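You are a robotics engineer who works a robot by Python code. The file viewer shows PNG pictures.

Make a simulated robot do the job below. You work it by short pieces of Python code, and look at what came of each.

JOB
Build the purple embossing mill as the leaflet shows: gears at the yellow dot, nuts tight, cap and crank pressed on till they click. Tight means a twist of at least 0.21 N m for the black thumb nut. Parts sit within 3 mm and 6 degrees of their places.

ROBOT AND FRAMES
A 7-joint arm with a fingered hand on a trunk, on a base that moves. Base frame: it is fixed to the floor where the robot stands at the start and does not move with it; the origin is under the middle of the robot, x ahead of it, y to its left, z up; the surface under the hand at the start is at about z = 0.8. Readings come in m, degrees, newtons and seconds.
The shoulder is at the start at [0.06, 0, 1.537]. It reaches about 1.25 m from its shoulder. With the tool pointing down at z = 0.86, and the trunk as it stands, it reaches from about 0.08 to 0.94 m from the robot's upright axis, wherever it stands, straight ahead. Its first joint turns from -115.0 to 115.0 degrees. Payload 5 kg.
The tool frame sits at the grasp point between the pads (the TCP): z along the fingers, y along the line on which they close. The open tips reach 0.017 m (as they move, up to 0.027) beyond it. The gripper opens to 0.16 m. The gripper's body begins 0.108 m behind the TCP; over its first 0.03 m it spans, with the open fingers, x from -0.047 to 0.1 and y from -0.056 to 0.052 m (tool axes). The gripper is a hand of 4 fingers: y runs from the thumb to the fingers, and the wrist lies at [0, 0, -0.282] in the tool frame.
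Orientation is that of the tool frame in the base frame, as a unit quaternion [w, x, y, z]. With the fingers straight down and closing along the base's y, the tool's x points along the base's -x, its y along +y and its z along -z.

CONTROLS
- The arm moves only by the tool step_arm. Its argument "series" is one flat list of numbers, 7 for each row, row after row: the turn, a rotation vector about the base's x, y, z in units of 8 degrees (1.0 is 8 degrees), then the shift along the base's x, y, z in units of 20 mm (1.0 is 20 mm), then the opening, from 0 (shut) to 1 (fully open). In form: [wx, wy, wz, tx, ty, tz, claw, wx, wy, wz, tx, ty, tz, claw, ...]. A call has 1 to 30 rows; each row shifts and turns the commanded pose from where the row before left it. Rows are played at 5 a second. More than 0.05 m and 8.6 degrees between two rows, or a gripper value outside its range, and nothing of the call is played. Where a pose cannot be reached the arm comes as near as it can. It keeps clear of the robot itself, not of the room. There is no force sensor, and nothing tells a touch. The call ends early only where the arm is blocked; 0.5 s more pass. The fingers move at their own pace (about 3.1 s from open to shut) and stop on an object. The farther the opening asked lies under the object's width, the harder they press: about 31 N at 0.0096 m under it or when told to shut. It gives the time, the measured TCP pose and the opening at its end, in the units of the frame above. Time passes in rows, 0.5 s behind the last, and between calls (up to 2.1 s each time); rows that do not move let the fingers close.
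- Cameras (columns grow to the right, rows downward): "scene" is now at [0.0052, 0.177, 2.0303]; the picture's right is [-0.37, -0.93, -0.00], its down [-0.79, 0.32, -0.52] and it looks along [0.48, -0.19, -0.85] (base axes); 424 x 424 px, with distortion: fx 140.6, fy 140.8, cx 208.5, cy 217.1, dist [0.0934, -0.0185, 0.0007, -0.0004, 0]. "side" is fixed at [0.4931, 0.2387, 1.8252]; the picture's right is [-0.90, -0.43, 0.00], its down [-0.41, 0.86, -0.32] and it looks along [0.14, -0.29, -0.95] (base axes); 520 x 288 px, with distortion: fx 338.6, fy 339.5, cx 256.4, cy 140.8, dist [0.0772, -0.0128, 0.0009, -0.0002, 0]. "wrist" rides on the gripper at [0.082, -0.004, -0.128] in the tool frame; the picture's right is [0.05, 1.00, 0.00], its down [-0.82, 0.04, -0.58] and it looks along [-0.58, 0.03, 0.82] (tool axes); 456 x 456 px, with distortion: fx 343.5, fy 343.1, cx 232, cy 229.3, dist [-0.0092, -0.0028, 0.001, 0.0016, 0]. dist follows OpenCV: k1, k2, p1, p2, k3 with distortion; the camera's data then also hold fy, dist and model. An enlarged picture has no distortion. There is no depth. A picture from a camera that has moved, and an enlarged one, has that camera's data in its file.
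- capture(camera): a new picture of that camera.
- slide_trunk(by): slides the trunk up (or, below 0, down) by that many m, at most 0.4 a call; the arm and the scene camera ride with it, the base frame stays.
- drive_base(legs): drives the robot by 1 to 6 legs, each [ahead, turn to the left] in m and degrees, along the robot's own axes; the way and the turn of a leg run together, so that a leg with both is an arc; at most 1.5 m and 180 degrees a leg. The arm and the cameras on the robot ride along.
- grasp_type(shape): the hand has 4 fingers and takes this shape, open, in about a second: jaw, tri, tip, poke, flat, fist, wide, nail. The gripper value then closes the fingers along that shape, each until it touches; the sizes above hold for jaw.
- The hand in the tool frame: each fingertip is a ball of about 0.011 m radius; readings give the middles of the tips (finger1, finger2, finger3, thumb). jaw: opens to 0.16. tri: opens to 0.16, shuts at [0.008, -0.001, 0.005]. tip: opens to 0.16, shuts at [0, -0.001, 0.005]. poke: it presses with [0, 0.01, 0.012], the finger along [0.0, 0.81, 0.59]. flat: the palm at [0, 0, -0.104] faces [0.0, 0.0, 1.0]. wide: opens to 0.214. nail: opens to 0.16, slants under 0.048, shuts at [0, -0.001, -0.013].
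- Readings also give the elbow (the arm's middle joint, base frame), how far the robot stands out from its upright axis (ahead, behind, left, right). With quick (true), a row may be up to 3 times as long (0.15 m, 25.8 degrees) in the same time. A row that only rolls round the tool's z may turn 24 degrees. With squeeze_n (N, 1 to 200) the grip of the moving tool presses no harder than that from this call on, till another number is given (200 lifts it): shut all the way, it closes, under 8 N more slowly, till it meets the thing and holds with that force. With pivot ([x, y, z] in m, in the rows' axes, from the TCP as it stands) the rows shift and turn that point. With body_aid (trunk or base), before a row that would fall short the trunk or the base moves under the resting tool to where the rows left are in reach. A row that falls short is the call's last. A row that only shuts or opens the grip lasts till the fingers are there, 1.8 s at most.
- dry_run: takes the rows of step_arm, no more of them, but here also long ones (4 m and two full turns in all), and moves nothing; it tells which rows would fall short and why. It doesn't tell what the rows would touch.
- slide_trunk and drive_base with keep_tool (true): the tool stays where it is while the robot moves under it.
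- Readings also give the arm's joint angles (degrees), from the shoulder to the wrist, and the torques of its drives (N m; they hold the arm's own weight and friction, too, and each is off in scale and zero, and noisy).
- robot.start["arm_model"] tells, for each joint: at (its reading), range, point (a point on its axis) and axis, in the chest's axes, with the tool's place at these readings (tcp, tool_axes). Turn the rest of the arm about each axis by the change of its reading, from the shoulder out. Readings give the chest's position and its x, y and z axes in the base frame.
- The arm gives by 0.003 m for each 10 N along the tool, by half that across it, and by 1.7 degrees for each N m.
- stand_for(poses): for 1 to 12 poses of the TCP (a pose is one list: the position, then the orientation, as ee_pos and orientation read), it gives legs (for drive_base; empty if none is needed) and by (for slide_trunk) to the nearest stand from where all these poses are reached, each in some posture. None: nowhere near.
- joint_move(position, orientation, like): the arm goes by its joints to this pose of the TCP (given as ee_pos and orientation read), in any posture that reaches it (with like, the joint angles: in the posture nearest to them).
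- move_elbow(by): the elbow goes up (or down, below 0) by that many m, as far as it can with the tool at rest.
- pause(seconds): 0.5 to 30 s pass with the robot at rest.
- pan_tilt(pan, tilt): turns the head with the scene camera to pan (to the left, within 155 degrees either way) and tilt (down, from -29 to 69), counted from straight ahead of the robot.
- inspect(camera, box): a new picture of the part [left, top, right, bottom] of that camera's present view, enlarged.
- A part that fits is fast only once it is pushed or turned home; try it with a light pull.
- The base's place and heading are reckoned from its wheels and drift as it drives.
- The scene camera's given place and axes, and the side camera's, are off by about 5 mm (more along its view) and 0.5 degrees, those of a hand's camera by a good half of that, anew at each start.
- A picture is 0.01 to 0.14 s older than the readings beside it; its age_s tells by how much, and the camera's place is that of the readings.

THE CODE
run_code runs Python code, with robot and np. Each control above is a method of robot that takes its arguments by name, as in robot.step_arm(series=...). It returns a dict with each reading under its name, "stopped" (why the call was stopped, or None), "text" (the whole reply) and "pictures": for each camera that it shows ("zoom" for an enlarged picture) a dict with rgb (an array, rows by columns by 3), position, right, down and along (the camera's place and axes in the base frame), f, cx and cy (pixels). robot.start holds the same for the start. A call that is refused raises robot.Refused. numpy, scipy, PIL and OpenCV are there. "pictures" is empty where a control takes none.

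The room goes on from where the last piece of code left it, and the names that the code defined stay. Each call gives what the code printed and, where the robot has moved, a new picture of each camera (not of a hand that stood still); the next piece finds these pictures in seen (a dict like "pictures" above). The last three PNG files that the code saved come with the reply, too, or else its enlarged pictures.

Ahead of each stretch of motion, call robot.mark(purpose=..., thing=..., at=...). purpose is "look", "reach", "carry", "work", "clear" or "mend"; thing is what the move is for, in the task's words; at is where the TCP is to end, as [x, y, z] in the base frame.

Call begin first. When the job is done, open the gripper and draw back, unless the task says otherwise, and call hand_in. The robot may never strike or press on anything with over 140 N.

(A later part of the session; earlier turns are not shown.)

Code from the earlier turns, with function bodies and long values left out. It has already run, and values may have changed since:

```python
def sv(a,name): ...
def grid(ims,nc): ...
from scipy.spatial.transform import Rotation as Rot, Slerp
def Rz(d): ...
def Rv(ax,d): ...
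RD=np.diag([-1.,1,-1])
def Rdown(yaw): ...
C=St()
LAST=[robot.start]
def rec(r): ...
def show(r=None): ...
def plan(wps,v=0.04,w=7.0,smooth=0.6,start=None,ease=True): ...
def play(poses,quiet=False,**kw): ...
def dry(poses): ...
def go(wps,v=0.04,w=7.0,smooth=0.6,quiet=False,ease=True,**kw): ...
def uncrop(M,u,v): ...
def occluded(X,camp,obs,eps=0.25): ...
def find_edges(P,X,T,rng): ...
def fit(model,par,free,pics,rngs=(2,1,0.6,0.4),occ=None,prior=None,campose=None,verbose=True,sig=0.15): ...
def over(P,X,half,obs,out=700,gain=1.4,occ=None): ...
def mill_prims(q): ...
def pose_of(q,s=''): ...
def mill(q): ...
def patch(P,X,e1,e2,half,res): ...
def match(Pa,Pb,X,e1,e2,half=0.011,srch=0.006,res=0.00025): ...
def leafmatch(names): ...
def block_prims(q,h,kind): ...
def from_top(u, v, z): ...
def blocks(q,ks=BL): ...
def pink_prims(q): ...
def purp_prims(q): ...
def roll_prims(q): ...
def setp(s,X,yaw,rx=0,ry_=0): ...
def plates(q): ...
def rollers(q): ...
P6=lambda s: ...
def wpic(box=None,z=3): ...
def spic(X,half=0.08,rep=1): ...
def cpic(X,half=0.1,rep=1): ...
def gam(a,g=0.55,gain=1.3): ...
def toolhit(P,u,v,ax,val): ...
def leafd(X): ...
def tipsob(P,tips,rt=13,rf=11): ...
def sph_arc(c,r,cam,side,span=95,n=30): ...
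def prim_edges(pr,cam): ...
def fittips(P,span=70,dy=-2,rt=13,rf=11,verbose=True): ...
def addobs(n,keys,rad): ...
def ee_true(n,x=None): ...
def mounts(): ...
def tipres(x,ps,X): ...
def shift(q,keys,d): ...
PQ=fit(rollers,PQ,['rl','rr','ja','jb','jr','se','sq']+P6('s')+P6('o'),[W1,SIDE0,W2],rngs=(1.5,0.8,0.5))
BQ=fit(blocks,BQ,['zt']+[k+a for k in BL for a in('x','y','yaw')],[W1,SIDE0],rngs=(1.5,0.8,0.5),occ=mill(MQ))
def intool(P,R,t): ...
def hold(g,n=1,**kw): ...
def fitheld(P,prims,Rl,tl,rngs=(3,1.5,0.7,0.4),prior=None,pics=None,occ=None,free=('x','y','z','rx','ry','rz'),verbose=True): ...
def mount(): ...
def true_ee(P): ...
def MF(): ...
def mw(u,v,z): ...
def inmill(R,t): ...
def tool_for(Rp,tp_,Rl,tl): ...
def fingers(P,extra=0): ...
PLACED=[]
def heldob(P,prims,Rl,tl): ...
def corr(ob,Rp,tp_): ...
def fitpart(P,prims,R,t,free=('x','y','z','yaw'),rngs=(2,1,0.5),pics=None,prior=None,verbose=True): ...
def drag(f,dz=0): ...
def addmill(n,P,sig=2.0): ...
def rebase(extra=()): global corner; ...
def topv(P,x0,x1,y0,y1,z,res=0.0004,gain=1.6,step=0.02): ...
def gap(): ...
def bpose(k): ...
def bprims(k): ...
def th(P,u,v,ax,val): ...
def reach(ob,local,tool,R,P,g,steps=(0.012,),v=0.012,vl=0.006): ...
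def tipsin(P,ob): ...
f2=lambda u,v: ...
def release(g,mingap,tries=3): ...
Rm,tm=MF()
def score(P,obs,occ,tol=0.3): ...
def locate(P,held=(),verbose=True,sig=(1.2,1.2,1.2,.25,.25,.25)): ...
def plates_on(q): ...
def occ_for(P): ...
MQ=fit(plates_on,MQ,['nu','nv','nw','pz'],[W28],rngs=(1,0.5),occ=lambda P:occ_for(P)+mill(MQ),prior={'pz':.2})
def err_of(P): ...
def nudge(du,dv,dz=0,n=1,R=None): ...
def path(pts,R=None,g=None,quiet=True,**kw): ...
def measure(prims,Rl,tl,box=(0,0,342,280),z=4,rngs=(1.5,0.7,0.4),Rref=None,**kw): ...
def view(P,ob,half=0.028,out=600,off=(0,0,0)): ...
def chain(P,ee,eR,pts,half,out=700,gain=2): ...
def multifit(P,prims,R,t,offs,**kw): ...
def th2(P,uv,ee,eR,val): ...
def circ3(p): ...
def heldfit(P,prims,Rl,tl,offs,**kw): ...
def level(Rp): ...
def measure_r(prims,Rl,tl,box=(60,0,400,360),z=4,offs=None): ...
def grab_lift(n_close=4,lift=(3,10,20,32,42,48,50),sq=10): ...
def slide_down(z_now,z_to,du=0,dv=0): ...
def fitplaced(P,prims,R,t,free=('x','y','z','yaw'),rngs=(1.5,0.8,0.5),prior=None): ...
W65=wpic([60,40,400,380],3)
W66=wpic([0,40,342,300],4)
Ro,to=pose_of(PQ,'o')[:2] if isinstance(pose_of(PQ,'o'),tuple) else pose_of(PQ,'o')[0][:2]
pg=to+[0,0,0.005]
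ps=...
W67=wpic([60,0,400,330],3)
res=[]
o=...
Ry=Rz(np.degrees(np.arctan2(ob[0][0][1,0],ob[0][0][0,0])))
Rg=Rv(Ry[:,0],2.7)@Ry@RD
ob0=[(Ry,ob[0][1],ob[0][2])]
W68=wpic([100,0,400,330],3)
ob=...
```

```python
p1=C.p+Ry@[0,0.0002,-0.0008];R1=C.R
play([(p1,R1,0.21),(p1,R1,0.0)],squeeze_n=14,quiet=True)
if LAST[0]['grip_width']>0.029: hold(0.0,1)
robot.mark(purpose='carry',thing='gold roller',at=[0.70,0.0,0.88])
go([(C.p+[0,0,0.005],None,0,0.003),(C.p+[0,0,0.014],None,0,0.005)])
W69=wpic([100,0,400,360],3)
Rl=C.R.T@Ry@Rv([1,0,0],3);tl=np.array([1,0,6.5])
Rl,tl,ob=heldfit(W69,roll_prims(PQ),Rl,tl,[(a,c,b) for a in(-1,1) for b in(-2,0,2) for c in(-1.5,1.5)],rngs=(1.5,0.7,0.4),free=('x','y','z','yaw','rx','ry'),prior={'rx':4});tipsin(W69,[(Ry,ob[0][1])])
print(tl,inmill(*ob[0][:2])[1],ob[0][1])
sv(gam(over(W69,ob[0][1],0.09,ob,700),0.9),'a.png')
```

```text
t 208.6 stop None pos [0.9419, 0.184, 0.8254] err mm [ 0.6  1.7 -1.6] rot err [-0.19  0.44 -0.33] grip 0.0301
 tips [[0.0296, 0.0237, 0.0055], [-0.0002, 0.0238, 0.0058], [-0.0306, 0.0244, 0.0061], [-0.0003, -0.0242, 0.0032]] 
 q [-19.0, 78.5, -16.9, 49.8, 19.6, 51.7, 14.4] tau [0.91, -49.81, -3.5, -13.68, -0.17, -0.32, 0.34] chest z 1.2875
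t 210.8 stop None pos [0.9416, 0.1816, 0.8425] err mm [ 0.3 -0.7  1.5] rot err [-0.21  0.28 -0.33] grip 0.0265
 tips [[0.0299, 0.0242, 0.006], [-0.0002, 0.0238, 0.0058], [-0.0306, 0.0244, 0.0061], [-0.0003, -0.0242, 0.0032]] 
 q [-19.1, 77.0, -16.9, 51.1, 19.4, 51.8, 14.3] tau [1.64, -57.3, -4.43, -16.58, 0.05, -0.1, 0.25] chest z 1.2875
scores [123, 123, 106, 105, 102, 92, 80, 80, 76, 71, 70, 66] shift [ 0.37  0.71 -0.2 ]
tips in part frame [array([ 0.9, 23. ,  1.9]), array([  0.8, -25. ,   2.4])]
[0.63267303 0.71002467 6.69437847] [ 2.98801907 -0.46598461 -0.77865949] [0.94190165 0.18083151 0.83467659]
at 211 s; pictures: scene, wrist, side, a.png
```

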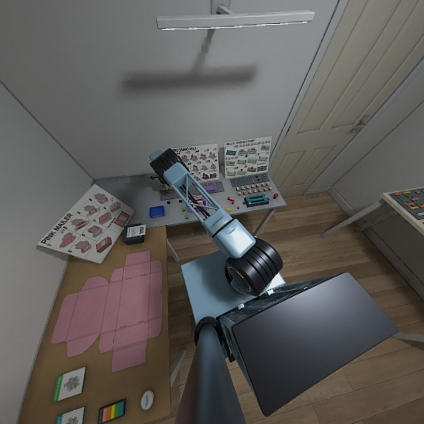

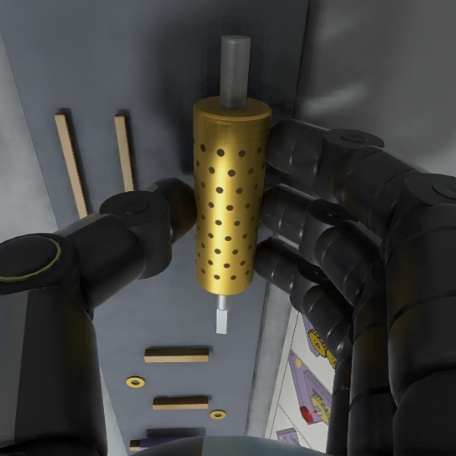

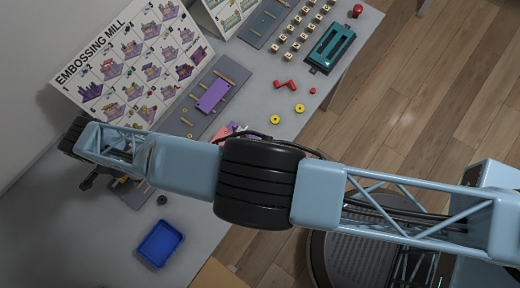

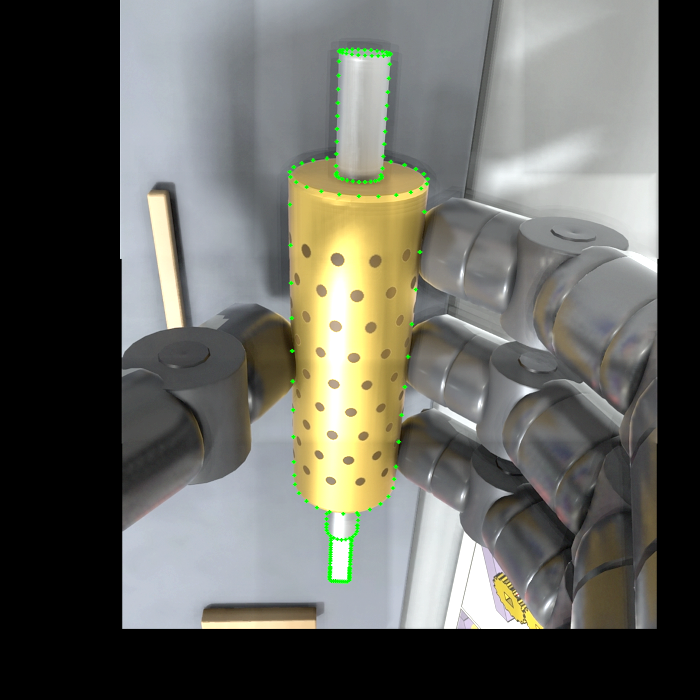

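```python
Rp,roll=level(ob[0][0]);print(roll)
Rp=Rm@Rv([1,0,0],2.0)
pT,RT=tool_for(Rp,mw(0,0,63.5),Rl,tl);print(pT)
robot.mark(purpose='carry',thing='gold roller',at=[float(x) for x in pT])
ps=plan([(C.p+[-0.006,-0.002,0.04],None,0,0.012),(C.p+[-0.06,-0.04,0.11],RT,0,0.022),(pT+[0.015,0.015,0.075],RT,0,0.028),(pT+[0,0,0.05],RT,0,0.012),(pT+[0,0,0.026],RT,0,0.008)],smooth=0.9)
dry(ps);play(ps,squeeze_n=16)
W70,Rl,tl,ob=measure_r(roll_prims(PQ),Rl,tl)
sv(view(W70,ob,0.085,1000)[:,200:800],'a.png')
```

```text
2.9911544415196056
[ 0.69950012 -0.00065113  0.88228491]
23 rows: every row is in reach
t 216.4 stop None pos [0.6985, 0.0, 0.9068] err mm [-1.   0.7 -1.5] rot err [-0.13  0.25 -0.4 ] grip 0.0266
 tips [[0.0299, 0.0242, 0.006], [0.0003, 0.0224, 0.0058], [-0.0299, 0.023, 0.0059], [-0.0003, -0.0242, 0.0032]] 
 q [-9.7, 48.6, -12.4, 107.4, 22.1, 24.9, -8.2] tau [0.55, -43.3, -2.87, -9.68, 0.08, -0.13, 0.17] chest z 1.2867
locate scores [388, 386, 385] TCP-read [ 0.13 -0.    0.1 ] rot [-0.18  0.03  0.09]
[133, 133, 131, 130, 119, 96] in tool [1.15 0.69 6.11] | PART in mill [-0.97 -1.04 88.69] rot [ 1.61  0.14 -0.44] | arm err [-0.49 -0.97 -1.39]
at 216 s; pictures: scene, wrist, side, a.png
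```

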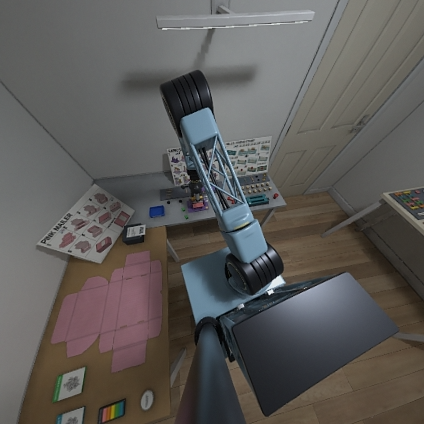

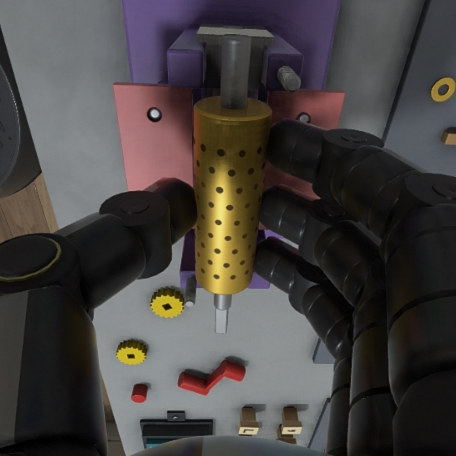

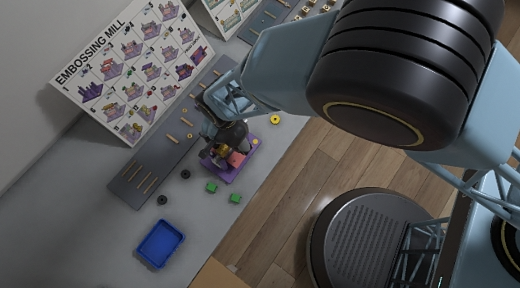

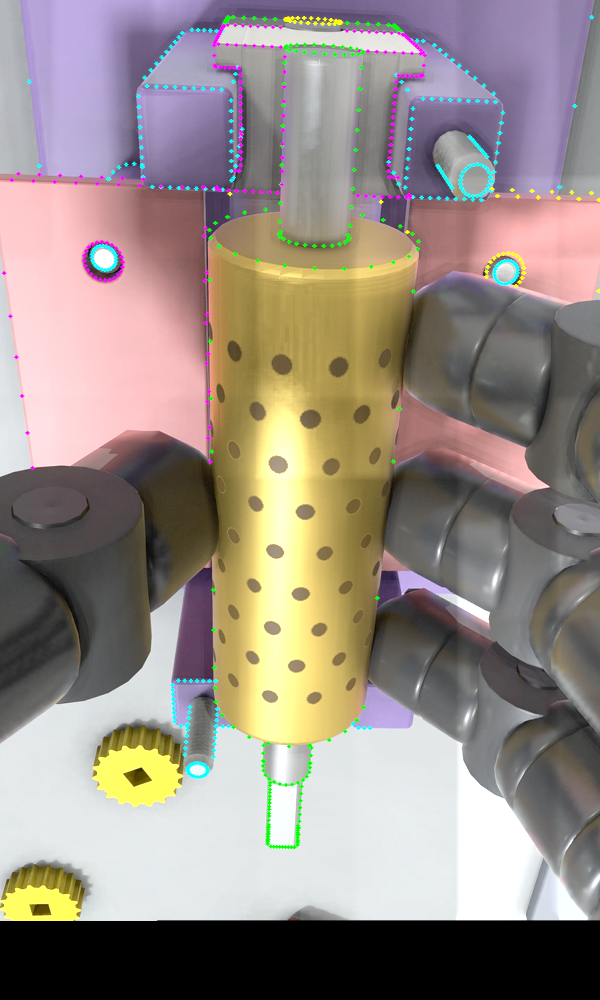

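```python
p,R=corr(ob,Rm@Rv([1,0,0],1.6),mw(0.0,0,80.5))
go([(p+[0,0,0.003],R,0),(p,R,0,0.003)],v=0.005)
W71,Rl,tl,ob=measure_r(roll_prims(PQ),Rl,tl)
sv(grid([view(W71,ob,0.025,600,(-48,0,-6)),view(W71,ob,0.03,600,(55,0,-6))],2),'a.png')
```

```text
t 217.8 stop None pos [0.6998, -0.0009, 0.9001] err mm [-0.6  0.9 -0. ] rot err [ 0.09  0.29 -0.26] grip 0.0266
 tips [[0.0299, 0.0242, 0.006], [0.0003, 0.0224, 0.0058], [-0.0299, 0.023, 0.0059], [-0.0003, -0.0242, 0.0032]] 
 q [-9.4, 49.5, -12.0, 106.9, 22.0, 24.5, -8.6] tau [1.35, -43.27, -2.84, -8.85, 0.22, -0.16, 0.16] chest z 1.2867
locate scores [384, 384, 379] TCP-read [ 0.68  0.54 -1.43] rot [-0.11  0.13  0.06]
[137, 137, 137, 136, 122, 110] in tool [0.63 0.7  6.86] | PART in mill [-0.41  0.85 79.71] rot [ 0.82 -0.15 -0.01] | arm err [-1.4  -0.13 -1.43]
at 218 s; pictures: scene, wrist, side, a.png
```

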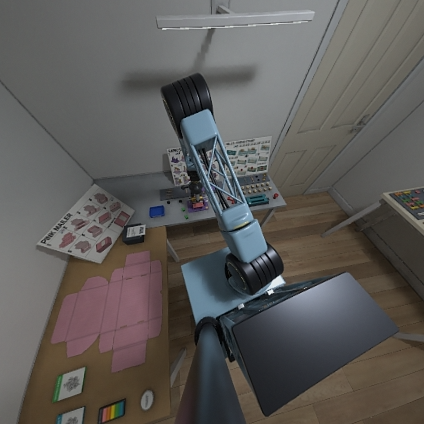

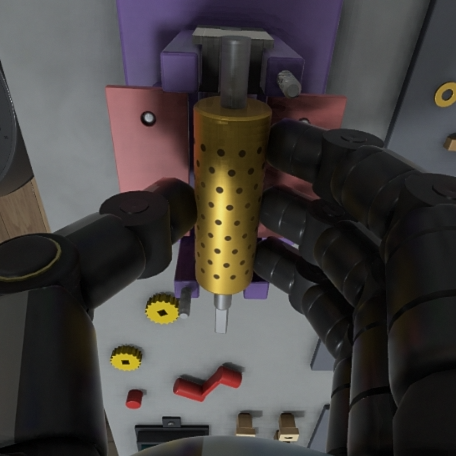

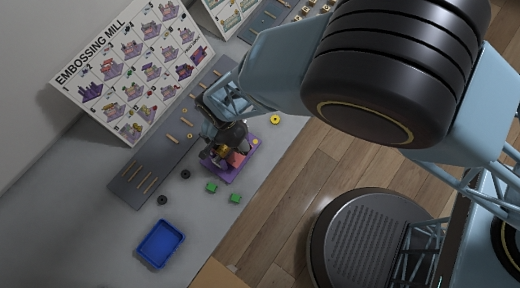

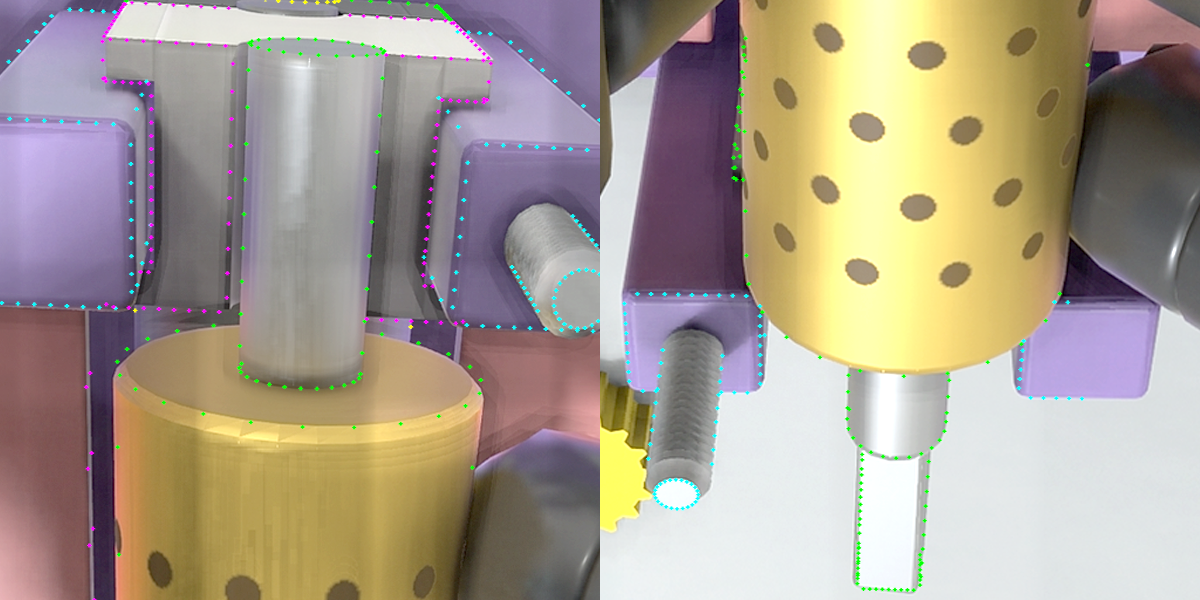

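```python
path([(0.5,-0.3,-0.8),(0.5,-0.5,-2.5),(0.5,-0.5,-5),(0.5,-0.5,-8),(0.5,-0.5,-9)])
W72,Rl,tl,ob=measure_r(roll_prims(PQ),Rl,tl)
print(LAST[0]['joint torques'])
sv(grid([view(W72,ob,0.025,600,(-48,0,-6)),view(W72,ob,0.03,600,(55,0,-6))],2),'a.png')
```

```text
locate scores [400, 399, 397] TCP-read [-0.61  0.58 -0.36] rot [-0.12  0.27  0.1 ]
[136, 136, 135, 133, 126, 98] in tool [0.67 0.7  6.75] | PART in mill [-0.27  0.19 70.19] rot [ 0.85 -0.08  0.06] | arm err [-1.72 -0.29 -2.06]
[1.01, -42.4, -2.84, -9.81, 0.13, -0.31, 0.17]
at 219 s; pictures: scene, wrist, side, a.png
```

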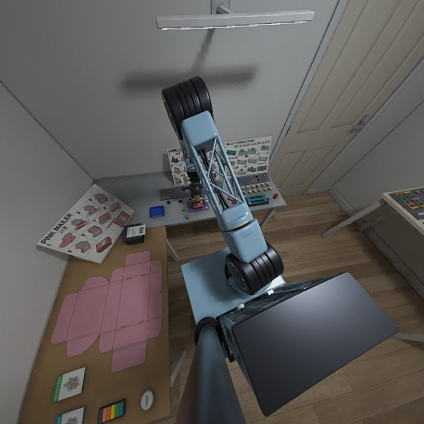

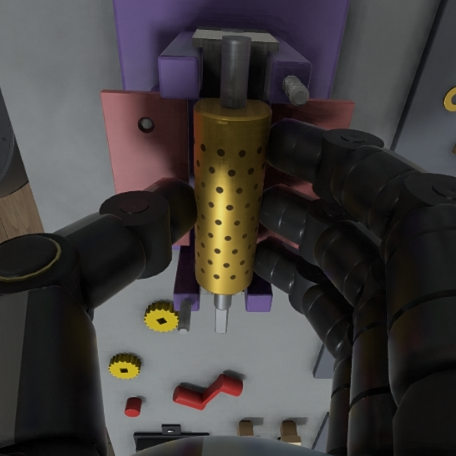

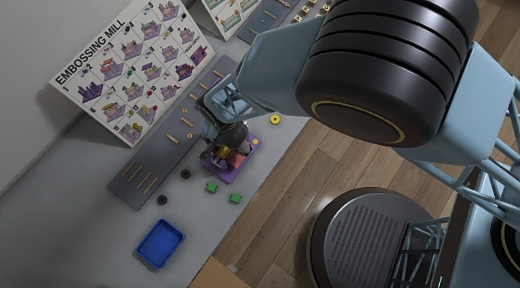

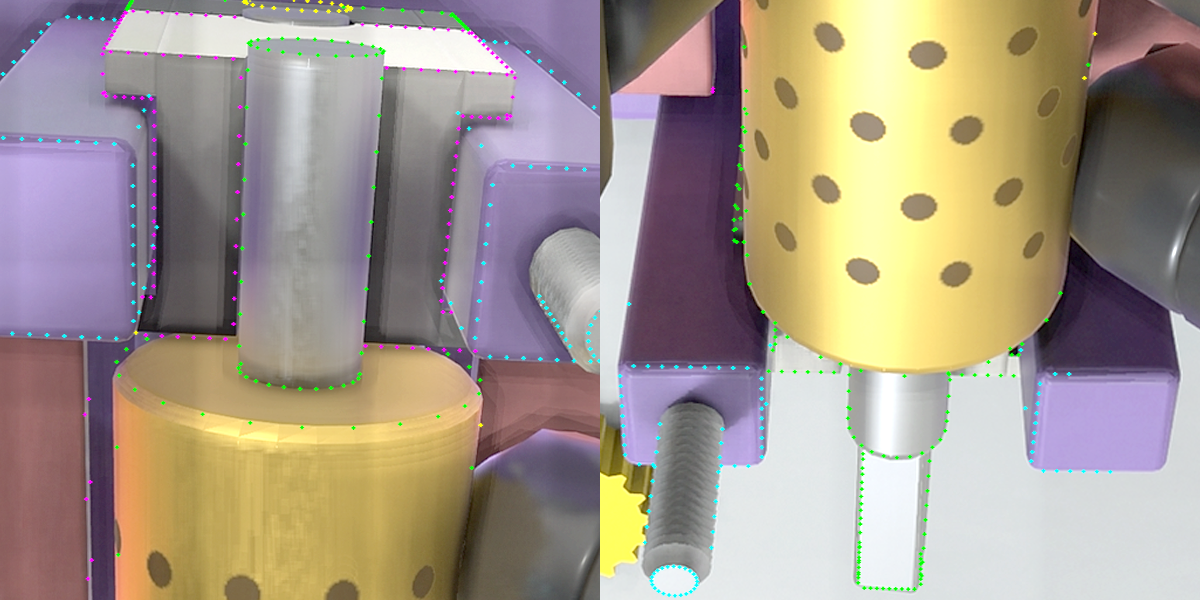

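```python
path([(0.1,0,-2.5),(0.2,0,-5),(0.2,0,-6.6),(0.2,0,-7.0)])
W73,Rl,tl,ob=measure_r(roll_prims(PQ),Rl,tl)
print(LAST[0]['joint torques'])
sv(grid([view(W73,ob,0.025,600,(-48,0,-6)),view(W73,ob,0.03,600,(55,0,-6))],2),'a.png')
```

```text
locate scores [413, 412, 412] TCP-read [ 2.    0.5  -0.77] rot [-0.13  0.24  0.08]
[134, 134, 132, 122, 118, 118] in tool [0.67 0.81 6.71] | PART in mill [ 1.03  0.22 64.12] rot [ 1.02 -0.75 -0.26] | arm err [-0.61 -0.36 -1.17]
[1.12, -42.13, -2.77, -9.65, 0.01, -0.23, 0.32]
at 220 s; pictures: scene, wrist, side, a.png
```

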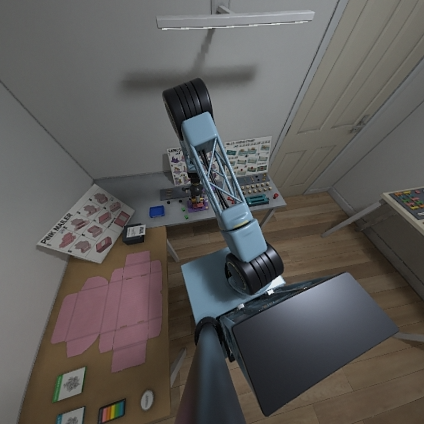

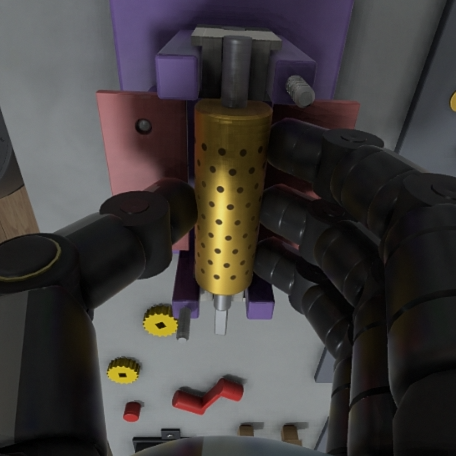

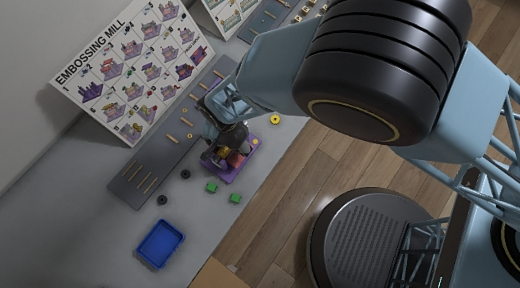

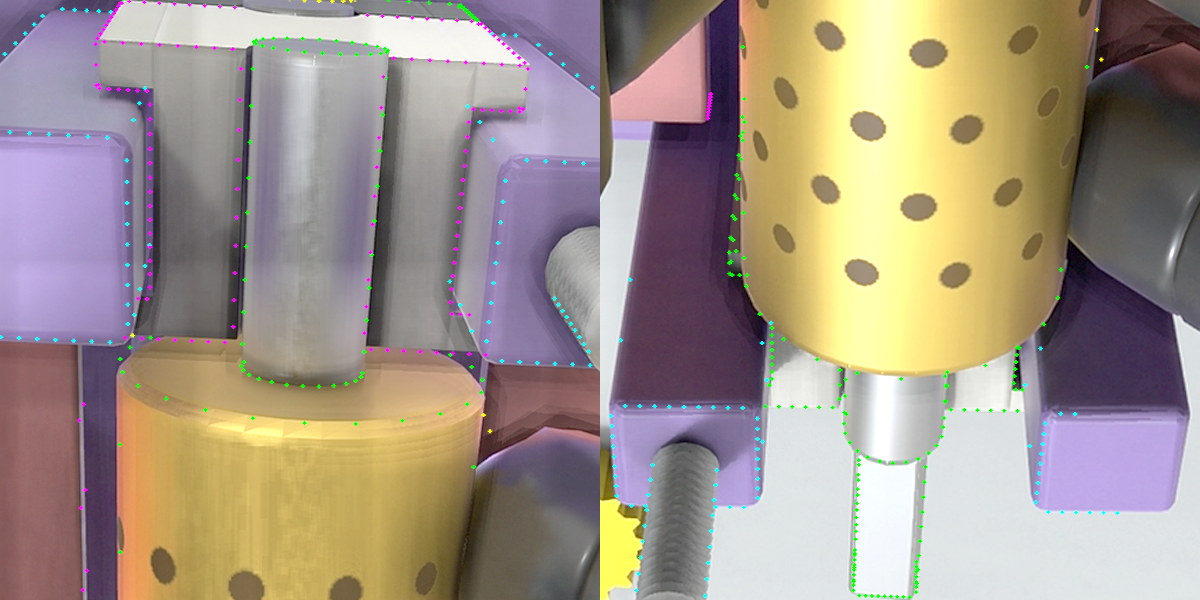

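```python
robot.mark(purpose='clear',thing='gold roller',at=[float(x) for x in C.p+[0,0,0.06]])
play([(C.p,C.R,0.235)],quiet=True)
if gap()<33: play([(C.p,C.R,0.235)],quiet=True)
show();print(gap())
W74=wpic([60,0,400,360],4);locate(W74)
res=[]
for rx in(-10,0,10):
  for du in(-0.7,0.7):
    o=fitpart(W74,roll_prims(PQ),Rm@Rv([1,0,0],rx),mw(du,0,63.5),free=('x','y','z','yaw','rx','ry'),rngs=(1.5,0.8,0.5),verbose=False);res.append((score(W74,o,fingers(W74,1)+mill(MQ)+PLACED),o))
res.sort(key=lambda a:-a[0]);ob=res[0][1];print([round(a[0]) for a in res],inmill(*ob[0][:2]))
sv(view(W74,ob,0.095,1000)[:,200:800],'a.png')
```

```text
t 221.5 stop None pos [0.6976, -0.0021, 0.8835] err mm [-2.2  0.3 -0.6] rot err [ 0.08  0.13 -0.26] grip 0.0361
 tips [[0.0301, 0.029, 0.0071], [-0.0004, 0.0279, 0.0064], [-0.0297, 0.0292, 0.0054], [0.0004, -0.0299, 0.0044]] 
 q [-8.7, 51.0, -11.3, 106.6, 22.2, 23.2, -9.0] tau [0.06, -39.07, -3.53, -8.39, -0.02, -0.07, 0.26] chest z 1.2867
33.800000000000004
locate scores [486, 483, 352] TCP-read [ 2.09  0.48 -0.72] rot [-0.15  0.15  0.1 ]
[127, 124, 114, 113, 113, 109] (array([-0.82402029,  0.16907193, 63.75535204]), array([ 0.8546541 , -0.23893463, -0.1695444 ]))
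at 222 s; pictures: scene, wrist, side, a.png
```

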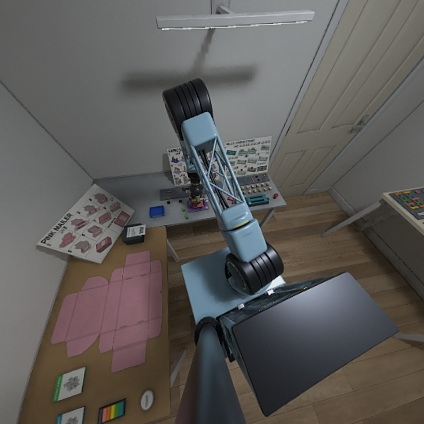

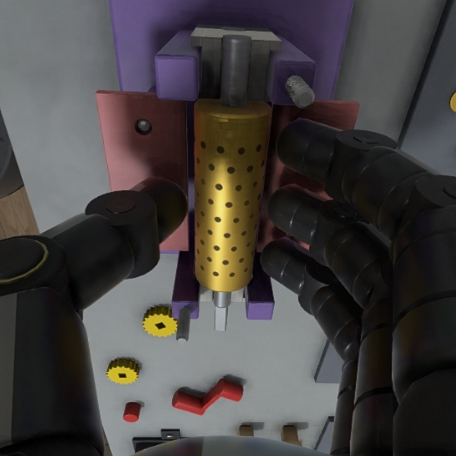

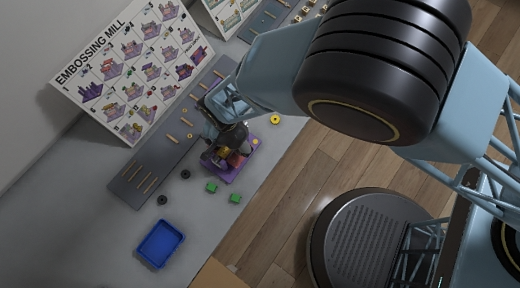

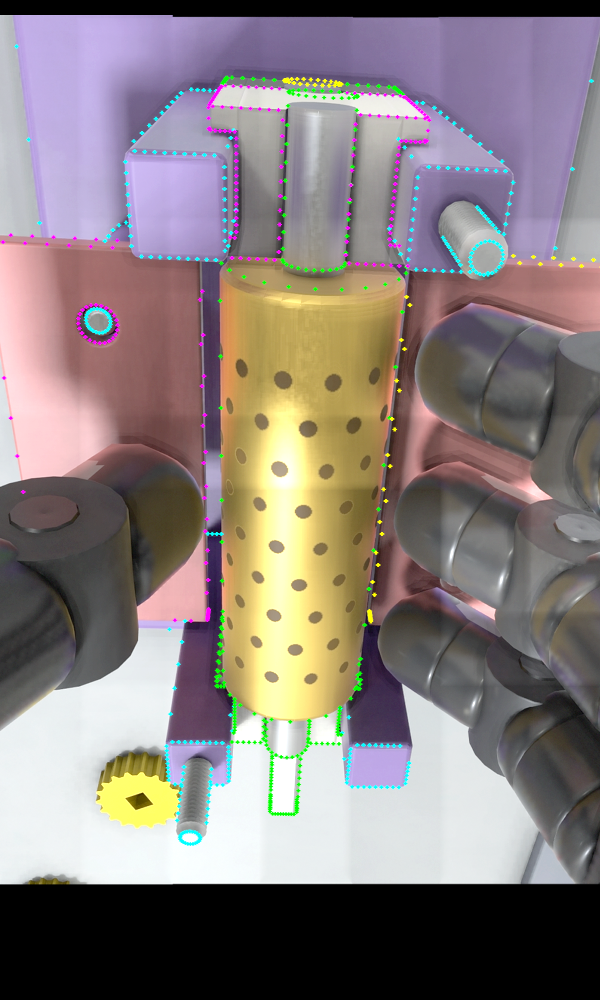

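```python
GOLD=[Rm@Rv([1,0,0],1),mw(-0.3,0,63.6)];PLACED.append((*GOLD,roll_prims(PQ)))
p_,R_=mount()
def tool_pt(u,v,x):
    d=R_@np.array([(u-232)/343.5,(v-229.3)/343.1,1]);s=(x/1000-p_[0])/d[0];return np.round((p_+s*d)*1000,1)
print('DIP',tool_pt(146,206,13),'PIP',tool_pt(39,255,16),'(tip -20.2,4.4)')
print('DIP',tool_pt(108,209,13),'(tip -29.9,4.4)')
print('fDIP',tool_pt(318,211,13),'fPIP',tool_pt(406,267,16),'(tip 18.1,5.7)')
def hand_pts(gapmm,idle=(124,-14)):
    h=gapmm/2+12;S=[]
    def chain(pts,rs):
        for a,b,r0,r1 in zip(pts[:-1],pts[1:],rs[:-1],rs[1:]):
            for f in np.linspace(0,1,7):S.append((*(np.array(a)*(1-f)+np.array(b)*f),r0*(1-f)+r1*f))
    t=np.array([0,-h-1,4.]);chain([t,t+[0,-8,-26],t+[0,-29,-59],[0,-40,-115]],[13,14,17,17])
    t=np.array([0,h-1,6.]);chain([t,t+[0,17,-22],t+[0,31,-56],[0,40,-115]],[11,13,16,16])
    for x in(30,-30):chain([[x,idle[0],idle[1]],[x,(idle[0]+40)/2+15,-65],[x,40,-115]],[11,14,16])
    return np.array(S)
def boxd(X,c,h):
    q=np.abs(X-np.array(c))-np.array(h);return np.linalg.norm(np.maximum(q,0),axis=1)+np.minimum(q.max(1),0)
MB=[((0,0,-7),(84.4,59.4,7))]+[((su*55.15,sv_*19.25,40),(7,6.75,40)) for su in(1,-1) for sv_ in(1,-1)]+[((su*55.15,0,40),(12,16,24)) for su in(1,-1)]+[((0,s*38.2,45),(44,24,2.5)) for s in(1,-1)]+[((0,0,48),(44,15,30))]+[((55,-19,89),(3,3,9.5)),((-55,19,89),(3,3,9.5))]
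def clear(p,R,S):
    W=p+(R@S[:,:3].T).T/1000;X=(Rm.T@(W-tm).T).T*1000
    return min((boxd(X,*b)-S[:,3]).min() for b in MB),((W[14*3:,2]-0.7983)*1000-S[14*3:,3]).min()
Rk,tk=bpose('g1');print(tk,Rm.T@(tk-tm)*1000)
for skew in(0,5,10):
  for lean in(0,15,20,25,30):
    for tilt in(0,3):
        R=Rdown(BQ['g1yaw']+90-skew);R=Rv(R[:,1],-lean)@R if (Rv(R[:,1],-lean)@R)[0,2]>0 else Rv(R[:,1],lean)@R
        h=np.cross(R[:,1],[0,0,1]);R=Rv(h,tilt)@R
        p=np.array([tk[0],tk[1],0.7983+0.016])-R@[0,-0.0006,0.005]
        print(skew,lean,tilt,np.round(clear(p,R,hand_pts(28)),1),np.round(R[2,1],2))
```

```text
DIP [ 13.  -30.2 -18.3] PIP [ 16.  -53.6 -52.1] (tip -20.2,4.4)
DIP [ 13.  -43.3 -21.5] (tip -29.9,4.4)
fDIP [ 13.   35.  -16.6] fPIP [ 16.   53.5 -51.3] (tip 18.1,5.7)
[0.70111418 0.12545732 0.79826631] [-123.88653804  -20.6082904   -13.89539207]
0 0 0 [-14.5  24. ] 0.0
0 0 3 [-17.5  30.5] 0.05
0 15 0 [-12.7  15.6] 0.0
0 15 3 [-15.6  22.1] 0.05
0 20 0 [-12.3  12.6] -0.0
0 20 3 [-14.2  19.1] 0.05
0 25 0 [-8.6  9.5] -0.0
0 25 3 [-9.5 16.1] 0.05
0 30 0 [-4.6  6.5] 0.0
0 30 3 [-6. 13.] 0.05
5 0 0 [-15.2  24. ] 0.0
5 0 3 [-18.3  30.5] 0.05
5 15 0 [-11.   15.6] 0.0
5 15 3 [-13.4  22.1] 0.05
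5 20 0 [-7.6 12.6] -0.0
5 20 3 [-8.8 19.1] 0.05
5 25 0 [-3.3  9.5] -0.0
5 25 3 [-4.5 16.1] 0.05
5 30 0 [0.3 6.5] -0.0
5 30 3 [-0.7 13. ] 0.05
10 0 0 [-13.9  24. ] 0.0
10 0 3 [-14.3  30.5] 0.05
10 15 0 [-6.8 15.6] -0.0
10 15 3 [-8.3 22.1] 0.05
10 20 0 [-2.5 12.6] -0.0
10 20 3 [-3.5 19.1] 0.05
10 25 0 [0.4 9.5] 0.0
10 25 3 [-0.4 16.1] 0.05
10 30 0 [0.3 6.5] -0.0
10 30 3 [-0.5 13. ] 0.05
at 222 s; pictures: none, as the robot has not moved
```

```python
p_,R_=mount()
rdW=W65.rd;eR,ee=true_ee(W65)
def wz(u,v,z):
    d=W65.R@np.array([(u-232)/343.5,(v-229.3)/343.1,1]);return np.round(W65.p+d*(z-W65.p[2])/d[2],4)
for uv in[(372,41),(357,50),(345,110),(331,186),(340,197),(440,197),(440,40)]:print(uv,wz(*uv,0.829))
def hand_pts(gapmm,idle=(124,-14)):
    h=gapmm/2+12;S=[]
    def chain(pts,rs):
        for a,b,r0,r1 in zip(pts[:-1],pts[1:],rs[:-1],rs[1:]):
            for f in np.linspace(0,1,7):S.append((*(np.array(a)*(1-f)+np.array(b)*f),r0*(1-f)+r1*f))
    t=np.array([0,-h-1,4.]);chain([t,t+[0,-12,-24],t+[0,-33,-57],[0,-45,-110]],[13,14,17,17])
    t=np.array([0,h-1,6.]);chain([t,t+[0,17,-22],t+[0,35,-57],[0,45,-110]],[11,13,16,16])
    for x in(30,-30):chain([[x,idle[0],idle[1]],[x,(idle[0]+40)/2+15,-65],[x,40,-115]],[11,14,16])
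    return np.array(S)
def gpose(yaw,lean,tilt):
    R=Rdown(yaw);R=Rv(R[:,1],-lean)@R if (Rv(R[:,1],-1)@R)[:,2]@R[:,0]<0 else Rv(R[:,1],lean)@R
    return Rv(np.cross(R[:,1],[0,0,1]),tilt)@R
for dy in(15,20,25,30):
  for lean in(0,10,20):
    R=gpose(2,lean,2);p=np.array([tk[0],tk[1]+dy/1000,0.7983+0.016])-R@[0,-0.0006,0.005]
    print(dy,lean,np.round(clear(p,R,hand_pts(28)),1),'idle3',np.round(p+R@[-0.03,0.124,-0.014],3),'curled',np.round(p+R@[-0.03,0.097,0.003],3),np.round(R[:,2],2))
```

```text
(372, 41) [0.6964 0.278  0.829 ]
(357, 50) [0.6992 0.2708 0.829 ]
(345, 110) [0.728 0.266 0.829]
(331, 186) [0.7741 0.2591 0.829 ]
(340, 197) [0.7834 0.265  0.829 ]
(440, 197) [0.7968 0.3315 0.829 ]
(440, 40) [0.7016 0.3123 0.829 ]
15 0 [-5.6 28.3] idle3 [0.727 0.265 0.838] curled [0.728 0.239 0.82 ] [-0.    0.03 -1.  ]
15 10 [-6.5 22.8] idle3 [0.723 0.265 0.843] curled [0.727 0.239 0.825] [ 0.17  0.04 -0.98]
15 20 [-3.8 16.9] idle3 [0.718 0.265 0.847] curled [0.725 0.238 0.83 ] [ 0.34  0.04 -0.94]
20 0 [-0.6 28.3] idle3 [0.727 0.27  0.838] curled [0.728 0.244 0.82 ] [-0.    0.03 -1.  ]
20 10 [-1.7 22.8] idle3 [0.723 0.27  0.843] curled [0.727 0.244 0.825] [ 0.17  0.04 -0.98]
20 20 [ 1.1 16.9] idle3 [0.718 0.27  0.847] curled [0.725 0.243 0.83 ] [ 0.34  0.04 -0.94]
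25 0 [ 4.3 28.3] idle3 [0.727 0.275 0.838] curled [0.728 0.249 0.82 ] [-0.    0.03 -1.  ]
25 10 [ 3.3 22.8] idle3 [0.723 0.275 0.843] curled [0.727 0.249 0.825] [ 0.17  0.04 -0.98]
25 20 [ 6.1 16.9] idle3 [0.718 0.275 0.847] curled [0.725 0.248 0.83 ] [ 0.34  0.04 -0.94]
30 0 [ 9.2 28.3] idle3 [0.727 0.28  0.838] curled [0.728 0.254 0.82 ] [-0.    0.03 -1.  ]
30 10 [ 8.2 22.8] idle3 [0.723 0.28  0.843] curled [0.727 0.254 0.825] [ 0.17  0.04 -0.98]
30 20 [10.9 16.9] idle3 [0.718 0.28  0.847] curled [0.725 0.253 0.83 ] [ 0.34  0.04 -0.94]
at 222 s; pictures: none, as the robot has not moved
```

```python
Rk,tk=bpose('g1')
Rs=gpose(12,10,3)
thumb=np.array([0,-0.093,0.004])
pth=tk+Rk@[0.0255,0,0];pth[2]=0.7983+0.0195
pS=pth-Rs@thumb;print(pS,Rm.T@(pth-tm)*1000)
p0=C.p.copy()
go([(p0+[0,0,0.02],None,0.24,0.012),(p0+[0,0,0.06],None,0.45,0.025),([0.695,0.04,0.962],Rdown(-75),0.7)],quiet=True,w=7) if False else None
ps=plan([(p0+[0,0,0.02],None,0.24,0.012),(p0+[0,0,0.06],None,0.40,0.025),([0.693,0.05,0.965],Rdown(-70),0.65),(pS+[0,0.01,0.125],gpose(0,8,3),1.0),(pS+[0,0.004,0.085],Rs,1.0,0.02),(pS+[0,0.002,0.035],Rs,1.0,0.014)],v=0.03,w=7)
dry(ps)
def hp_open(g):
    h=80*g+12;S=[];k=min(1,max(0,(1-g)/0.8))
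    def chain(pts,rs):
        for a,b,r0,r1 in zip(pts[:-1],pts[1:],rs[:-1],rs[1:]):
            for f in np.linspace(0,1,7):S.append((*(np.array(a)*(1-f)+np.array(b)*f),r0*(1-f)+r1*f))
    t=np.array([0,-h-1,4.]);chain([t,t+[0,-12*k,-24],t+[0,4-37*k,-57],[0,-45,-110]],[14,14,17,17])
    for x in(0,30,-30):
        t=np.array([x,h-1,6.]);chain([t,t+[0,17*k,-22],t+[0,35*k-5,-57],[x,45,-110]],[13,13,16,16])
    return np.array(S)
print([round(clear(p,R,hp_open(g))[0]) for p,R,g in ps], clear(pS,Rs,hp_open(1)))
```

```text
[0.68212849 0.19047239 0.82660108] [-98.94019485 -15.36125159   5.64849876]
26 rows: every row is in reach
[2, 4, 15, 24, 25, 28, 34, 39, 45, 53, 67, 63, 59, 56, 52, 48, 47, 48, 44, 34, 27, 23, 20, 18, 17, 17] (np.float64(1.5988077882431888), np.float64(8.960593766039871))
at 222 s; pictures: scene, wrist, side
```

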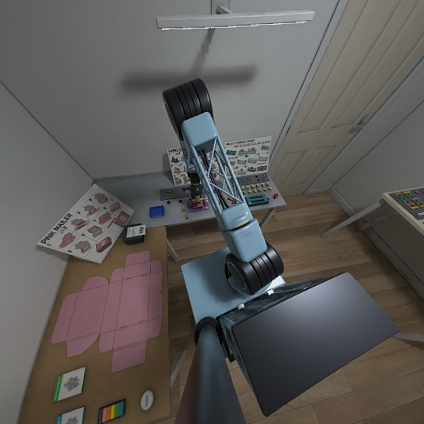

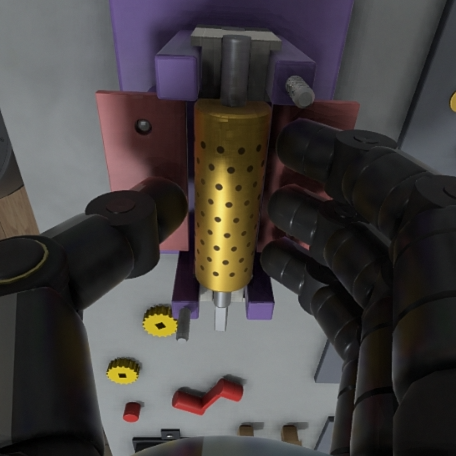

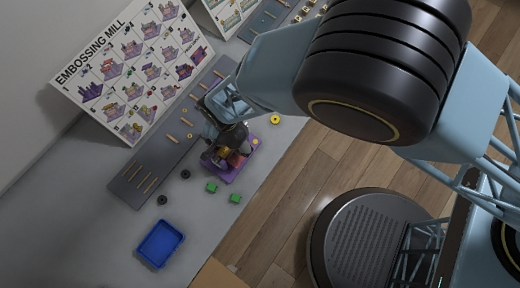

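```python
play(ps[:4],quiet=True) if False else None
robot.mark(purpose='reach',thing='first green block',at=[float(x) for x in pS])
play(ps,quiet=True)
rec(robot.grasp_type(shape='tip'));C.g=1;show()
W75=wpic([0,60,260,320],3)
ob=fitpart(W75,bprims('g'),Rk,tk,rngs=(3,1.5,0.5));tipsin(W75,ob)
print(ob[0][1]-tk)
sv(gam(over(W75,tk+[0,0,0.01],0.05,ob+mill(MQ),600,1.1),0.9),'a.png')
```

```text
t 228.0 stop None pos [0.6832, 0.1918, 0.8598] err mm [ 1.1 -0.7 -1.8] rot err [ 0.24  0.26 -0.41] grip 0.1592
 tips [[0.0308, 0.1217, -0.0121], [-0.0003, 0.0901, 0.0063], [-0.0303, 0.1201, -0.0123], [0.0002, -0.0929, 0.0043]] 
 q [-10.4, 51.9, 7.0, 110.3, -19.8, 8.3, -67.7] tau [0.98, -39.52, 2.02, -7.77, 0.17, -0.27, 0.31] chest z 1.2868
x=702.53(0.14) y=124.25(0.05) z=798.62(0.20) yaw=0.03(0.07)
  wrist n=183 med=0.08mm
tips in part frame [array([-156.5,  -30.2,   59.8]), array([24. , -1.2, 51.7])]
[ 0.00141915 -0.00120376  0.00035792]
at 228 s; pictures: scene, wrist, side, a.png
```

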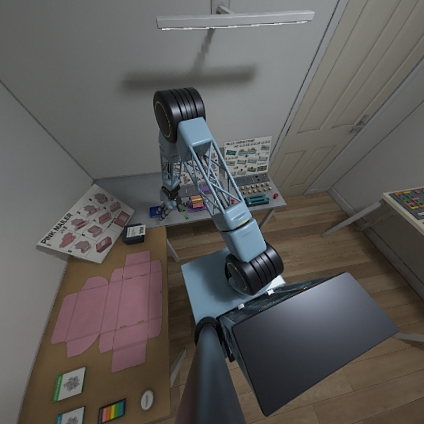

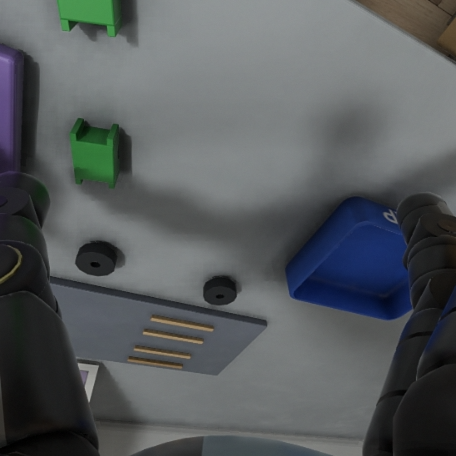

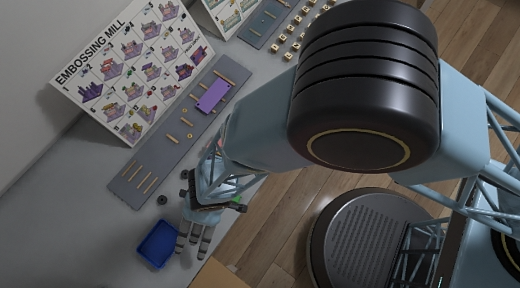

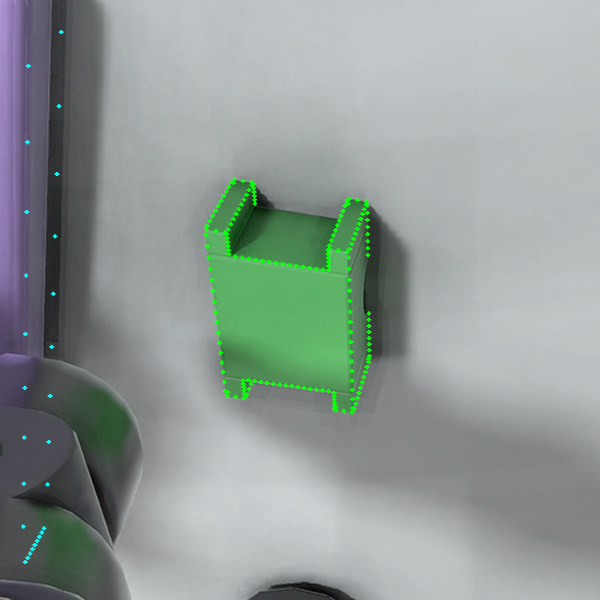

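```python
Rk,tk=ob[0][:2]
eR,ee=true_ee(W75);tht=ee+eR@np.array(LAST[0]['fingertips'][3])
tgt=tk+Rk@np.array([25.2,0.3,19.6])/1000
pL=C.p+(tgt-tht)
go([(pL+[0,0,0.014],None,1),(pL,None,1,0.005)],v=0.01,quiet=True)
Rg=gpose(BQ['g1yaw']+90,10,3)
# thumb path: 21 mm along the block's -x, while the hand turns and closes
ps=[];N=13
for i in range(1,N+1):
    g=1-(1-0.33)*i/N;f=min(1,i/6);fr=np.clip((i-2)/(N-2),0,1)
    R=Rot.from_rotvec(fr*Rot.from_matrix(Rg@Rs.T).as_rotvec()).as_matrix()@Rs
    th_=pL+Rs@thumb+Rk@np.array([-0.0225*f,0,0.0005*f])
    ps.append((th_-R@np.array([0,-(0.013+0.08*g),0.004]),R,g))
print([np.round(p+R@np.array([0,0.011+0.08*g,0.006]),3).tolist() for p,R,g in ps[::2]])
print([round(clear(p,R,hp_open(g))[0]) for p,R,g in ps])
dry(ps)
W76=wpic([0,100,200,300],3);tipsin(W76,fitpart(W76,bprims('g'),Rk,tk,rngs=(2,1,0.5)))
sv(gam(W76.rgb,0.9),'a.png')
```

```text
[[0.667, 0.276, 0.828], [0.673, 0.268, 0.827], [0.68, 0.26, 0.827], [0.687, 0.248, 0.826], [0.692, 0.233, 0.825], [0.697, 0.216, 0.824], [0.7, 0.2, 0.823]]
[7, 11, 14, 18, 21, 23, 21, 19, 16, 14, 12, 10, 7]
13 rows: every row is in reach
x=700.70(0.22) y=125.35(0.07) z=800.41(0.25) yaw=4.79(0.10)
  wrist n=135 med=0.16mm
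tips in part frame [array([-158.4,  -12.7,   24.9]), array([24. ,  1. , 16.7])]
at 230 s; pictures: scene, wrist, side, a.png
```

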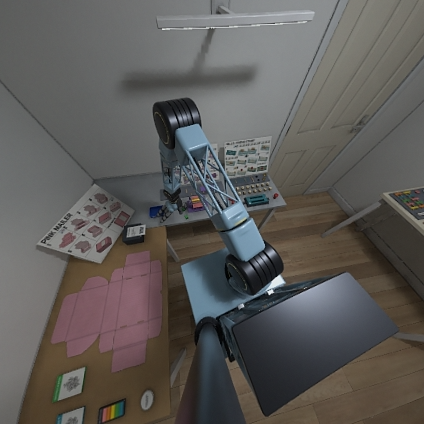

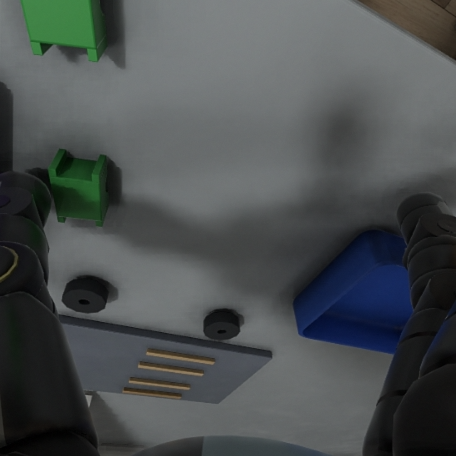

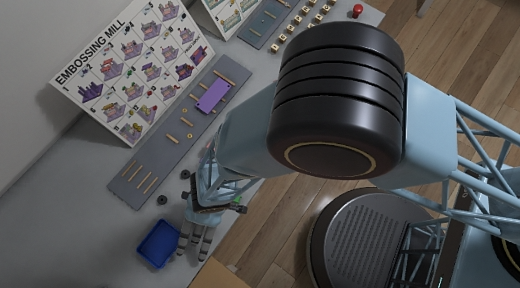

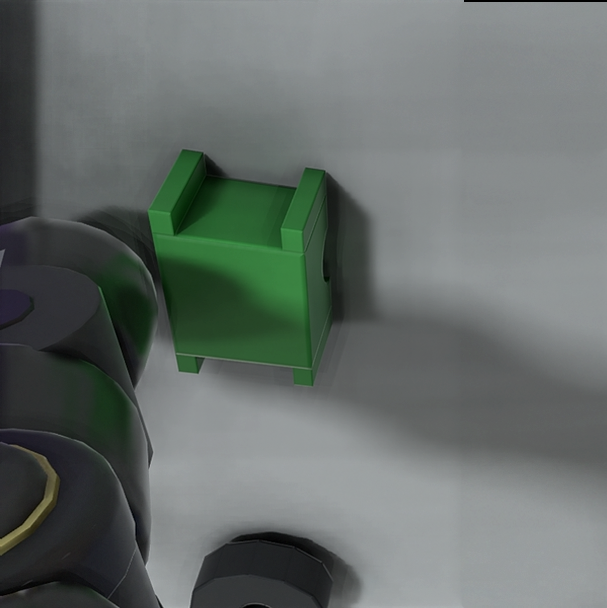

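```python
Rg=gpose(BQ['g1yaw']+90+5,10,3);Rk2=Rz(4)@Rk
ps=[];N=13
for i in range(1,N+1):
    g=1-(1-0.27)*i/N;f=min(1,i/6);fr=np.clip((i-2)/(N-2),0,1)
    R=Rot.from_rotvec(fr*Rot.from_matrix(Rg@Rs.T).as_rotvec()).as_matrix()@Rs
    th_=pL+Rs@thumb+Rk2@np.array([-0.0225*f,-0.001*f,0.0])
    ps.append((th_-R@np.array([0,-(0.013+0.08*g),0.004]),R,g))
robot.mark(purpose='reach',thing='first green block (thumb draws it clear of the mill)',at=[float(x) for x in ps[-1][0]])
play(ps)
W77=wpic([80,100,340,300],3)
ob=multifit(W77,bprims('g'),Rk2,tk+Rk2@[-0.023,0,0],[(a,b,0) for a in(-4,0,4) for b in(-3,0,3)],rngs=(3,1.5,0.5),free=('x','y','z','yaw'));tipsin(W77,ob)
print(np.degrees(np.arctan2(ob[0][0][1,0],ob[0][0][0,0])),ob[0][1])
sv(gam(over(W77,ob[0][1]+[0,0,0.01],0.04,ob,600,1.1),0.9),'a.png')
```

```text
t 233.9 stop None pos [0.6958, 0.1566, 0.8257] err mm [ 0.6 -0.5 -0.7] rot err [ 0.08  0.05 -0.21] grip 0.0477
 tips [[0.0296, 0.119, -0.0097], [0.0, 0.0353, 0.0064], [-0.03, 0.1237, -0.0149], [-0.0003, -0.0372, 0.0045]] 
 q [-8.6, 55.7, 5.3, 108.5, -19.6, 6.1, -66.2] tau [0.78, -39.8, 1.28, -6.44, 0.16, -0.53, 0.26] chest z 1.2868
scores [147, 147, 147, 104, 96, 86, 63, 63, 53] shift [ 2.48 -0.63  0.15]
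tips in part frame [array([-47.6,  -3.8,  22.4]), array([24.7,  0.6, 20.2])]
-86.45709612106724 [0.69969594 0.14459084 0.79877598]
at 234 s; pictures: scene, wrist, side, a.png
```

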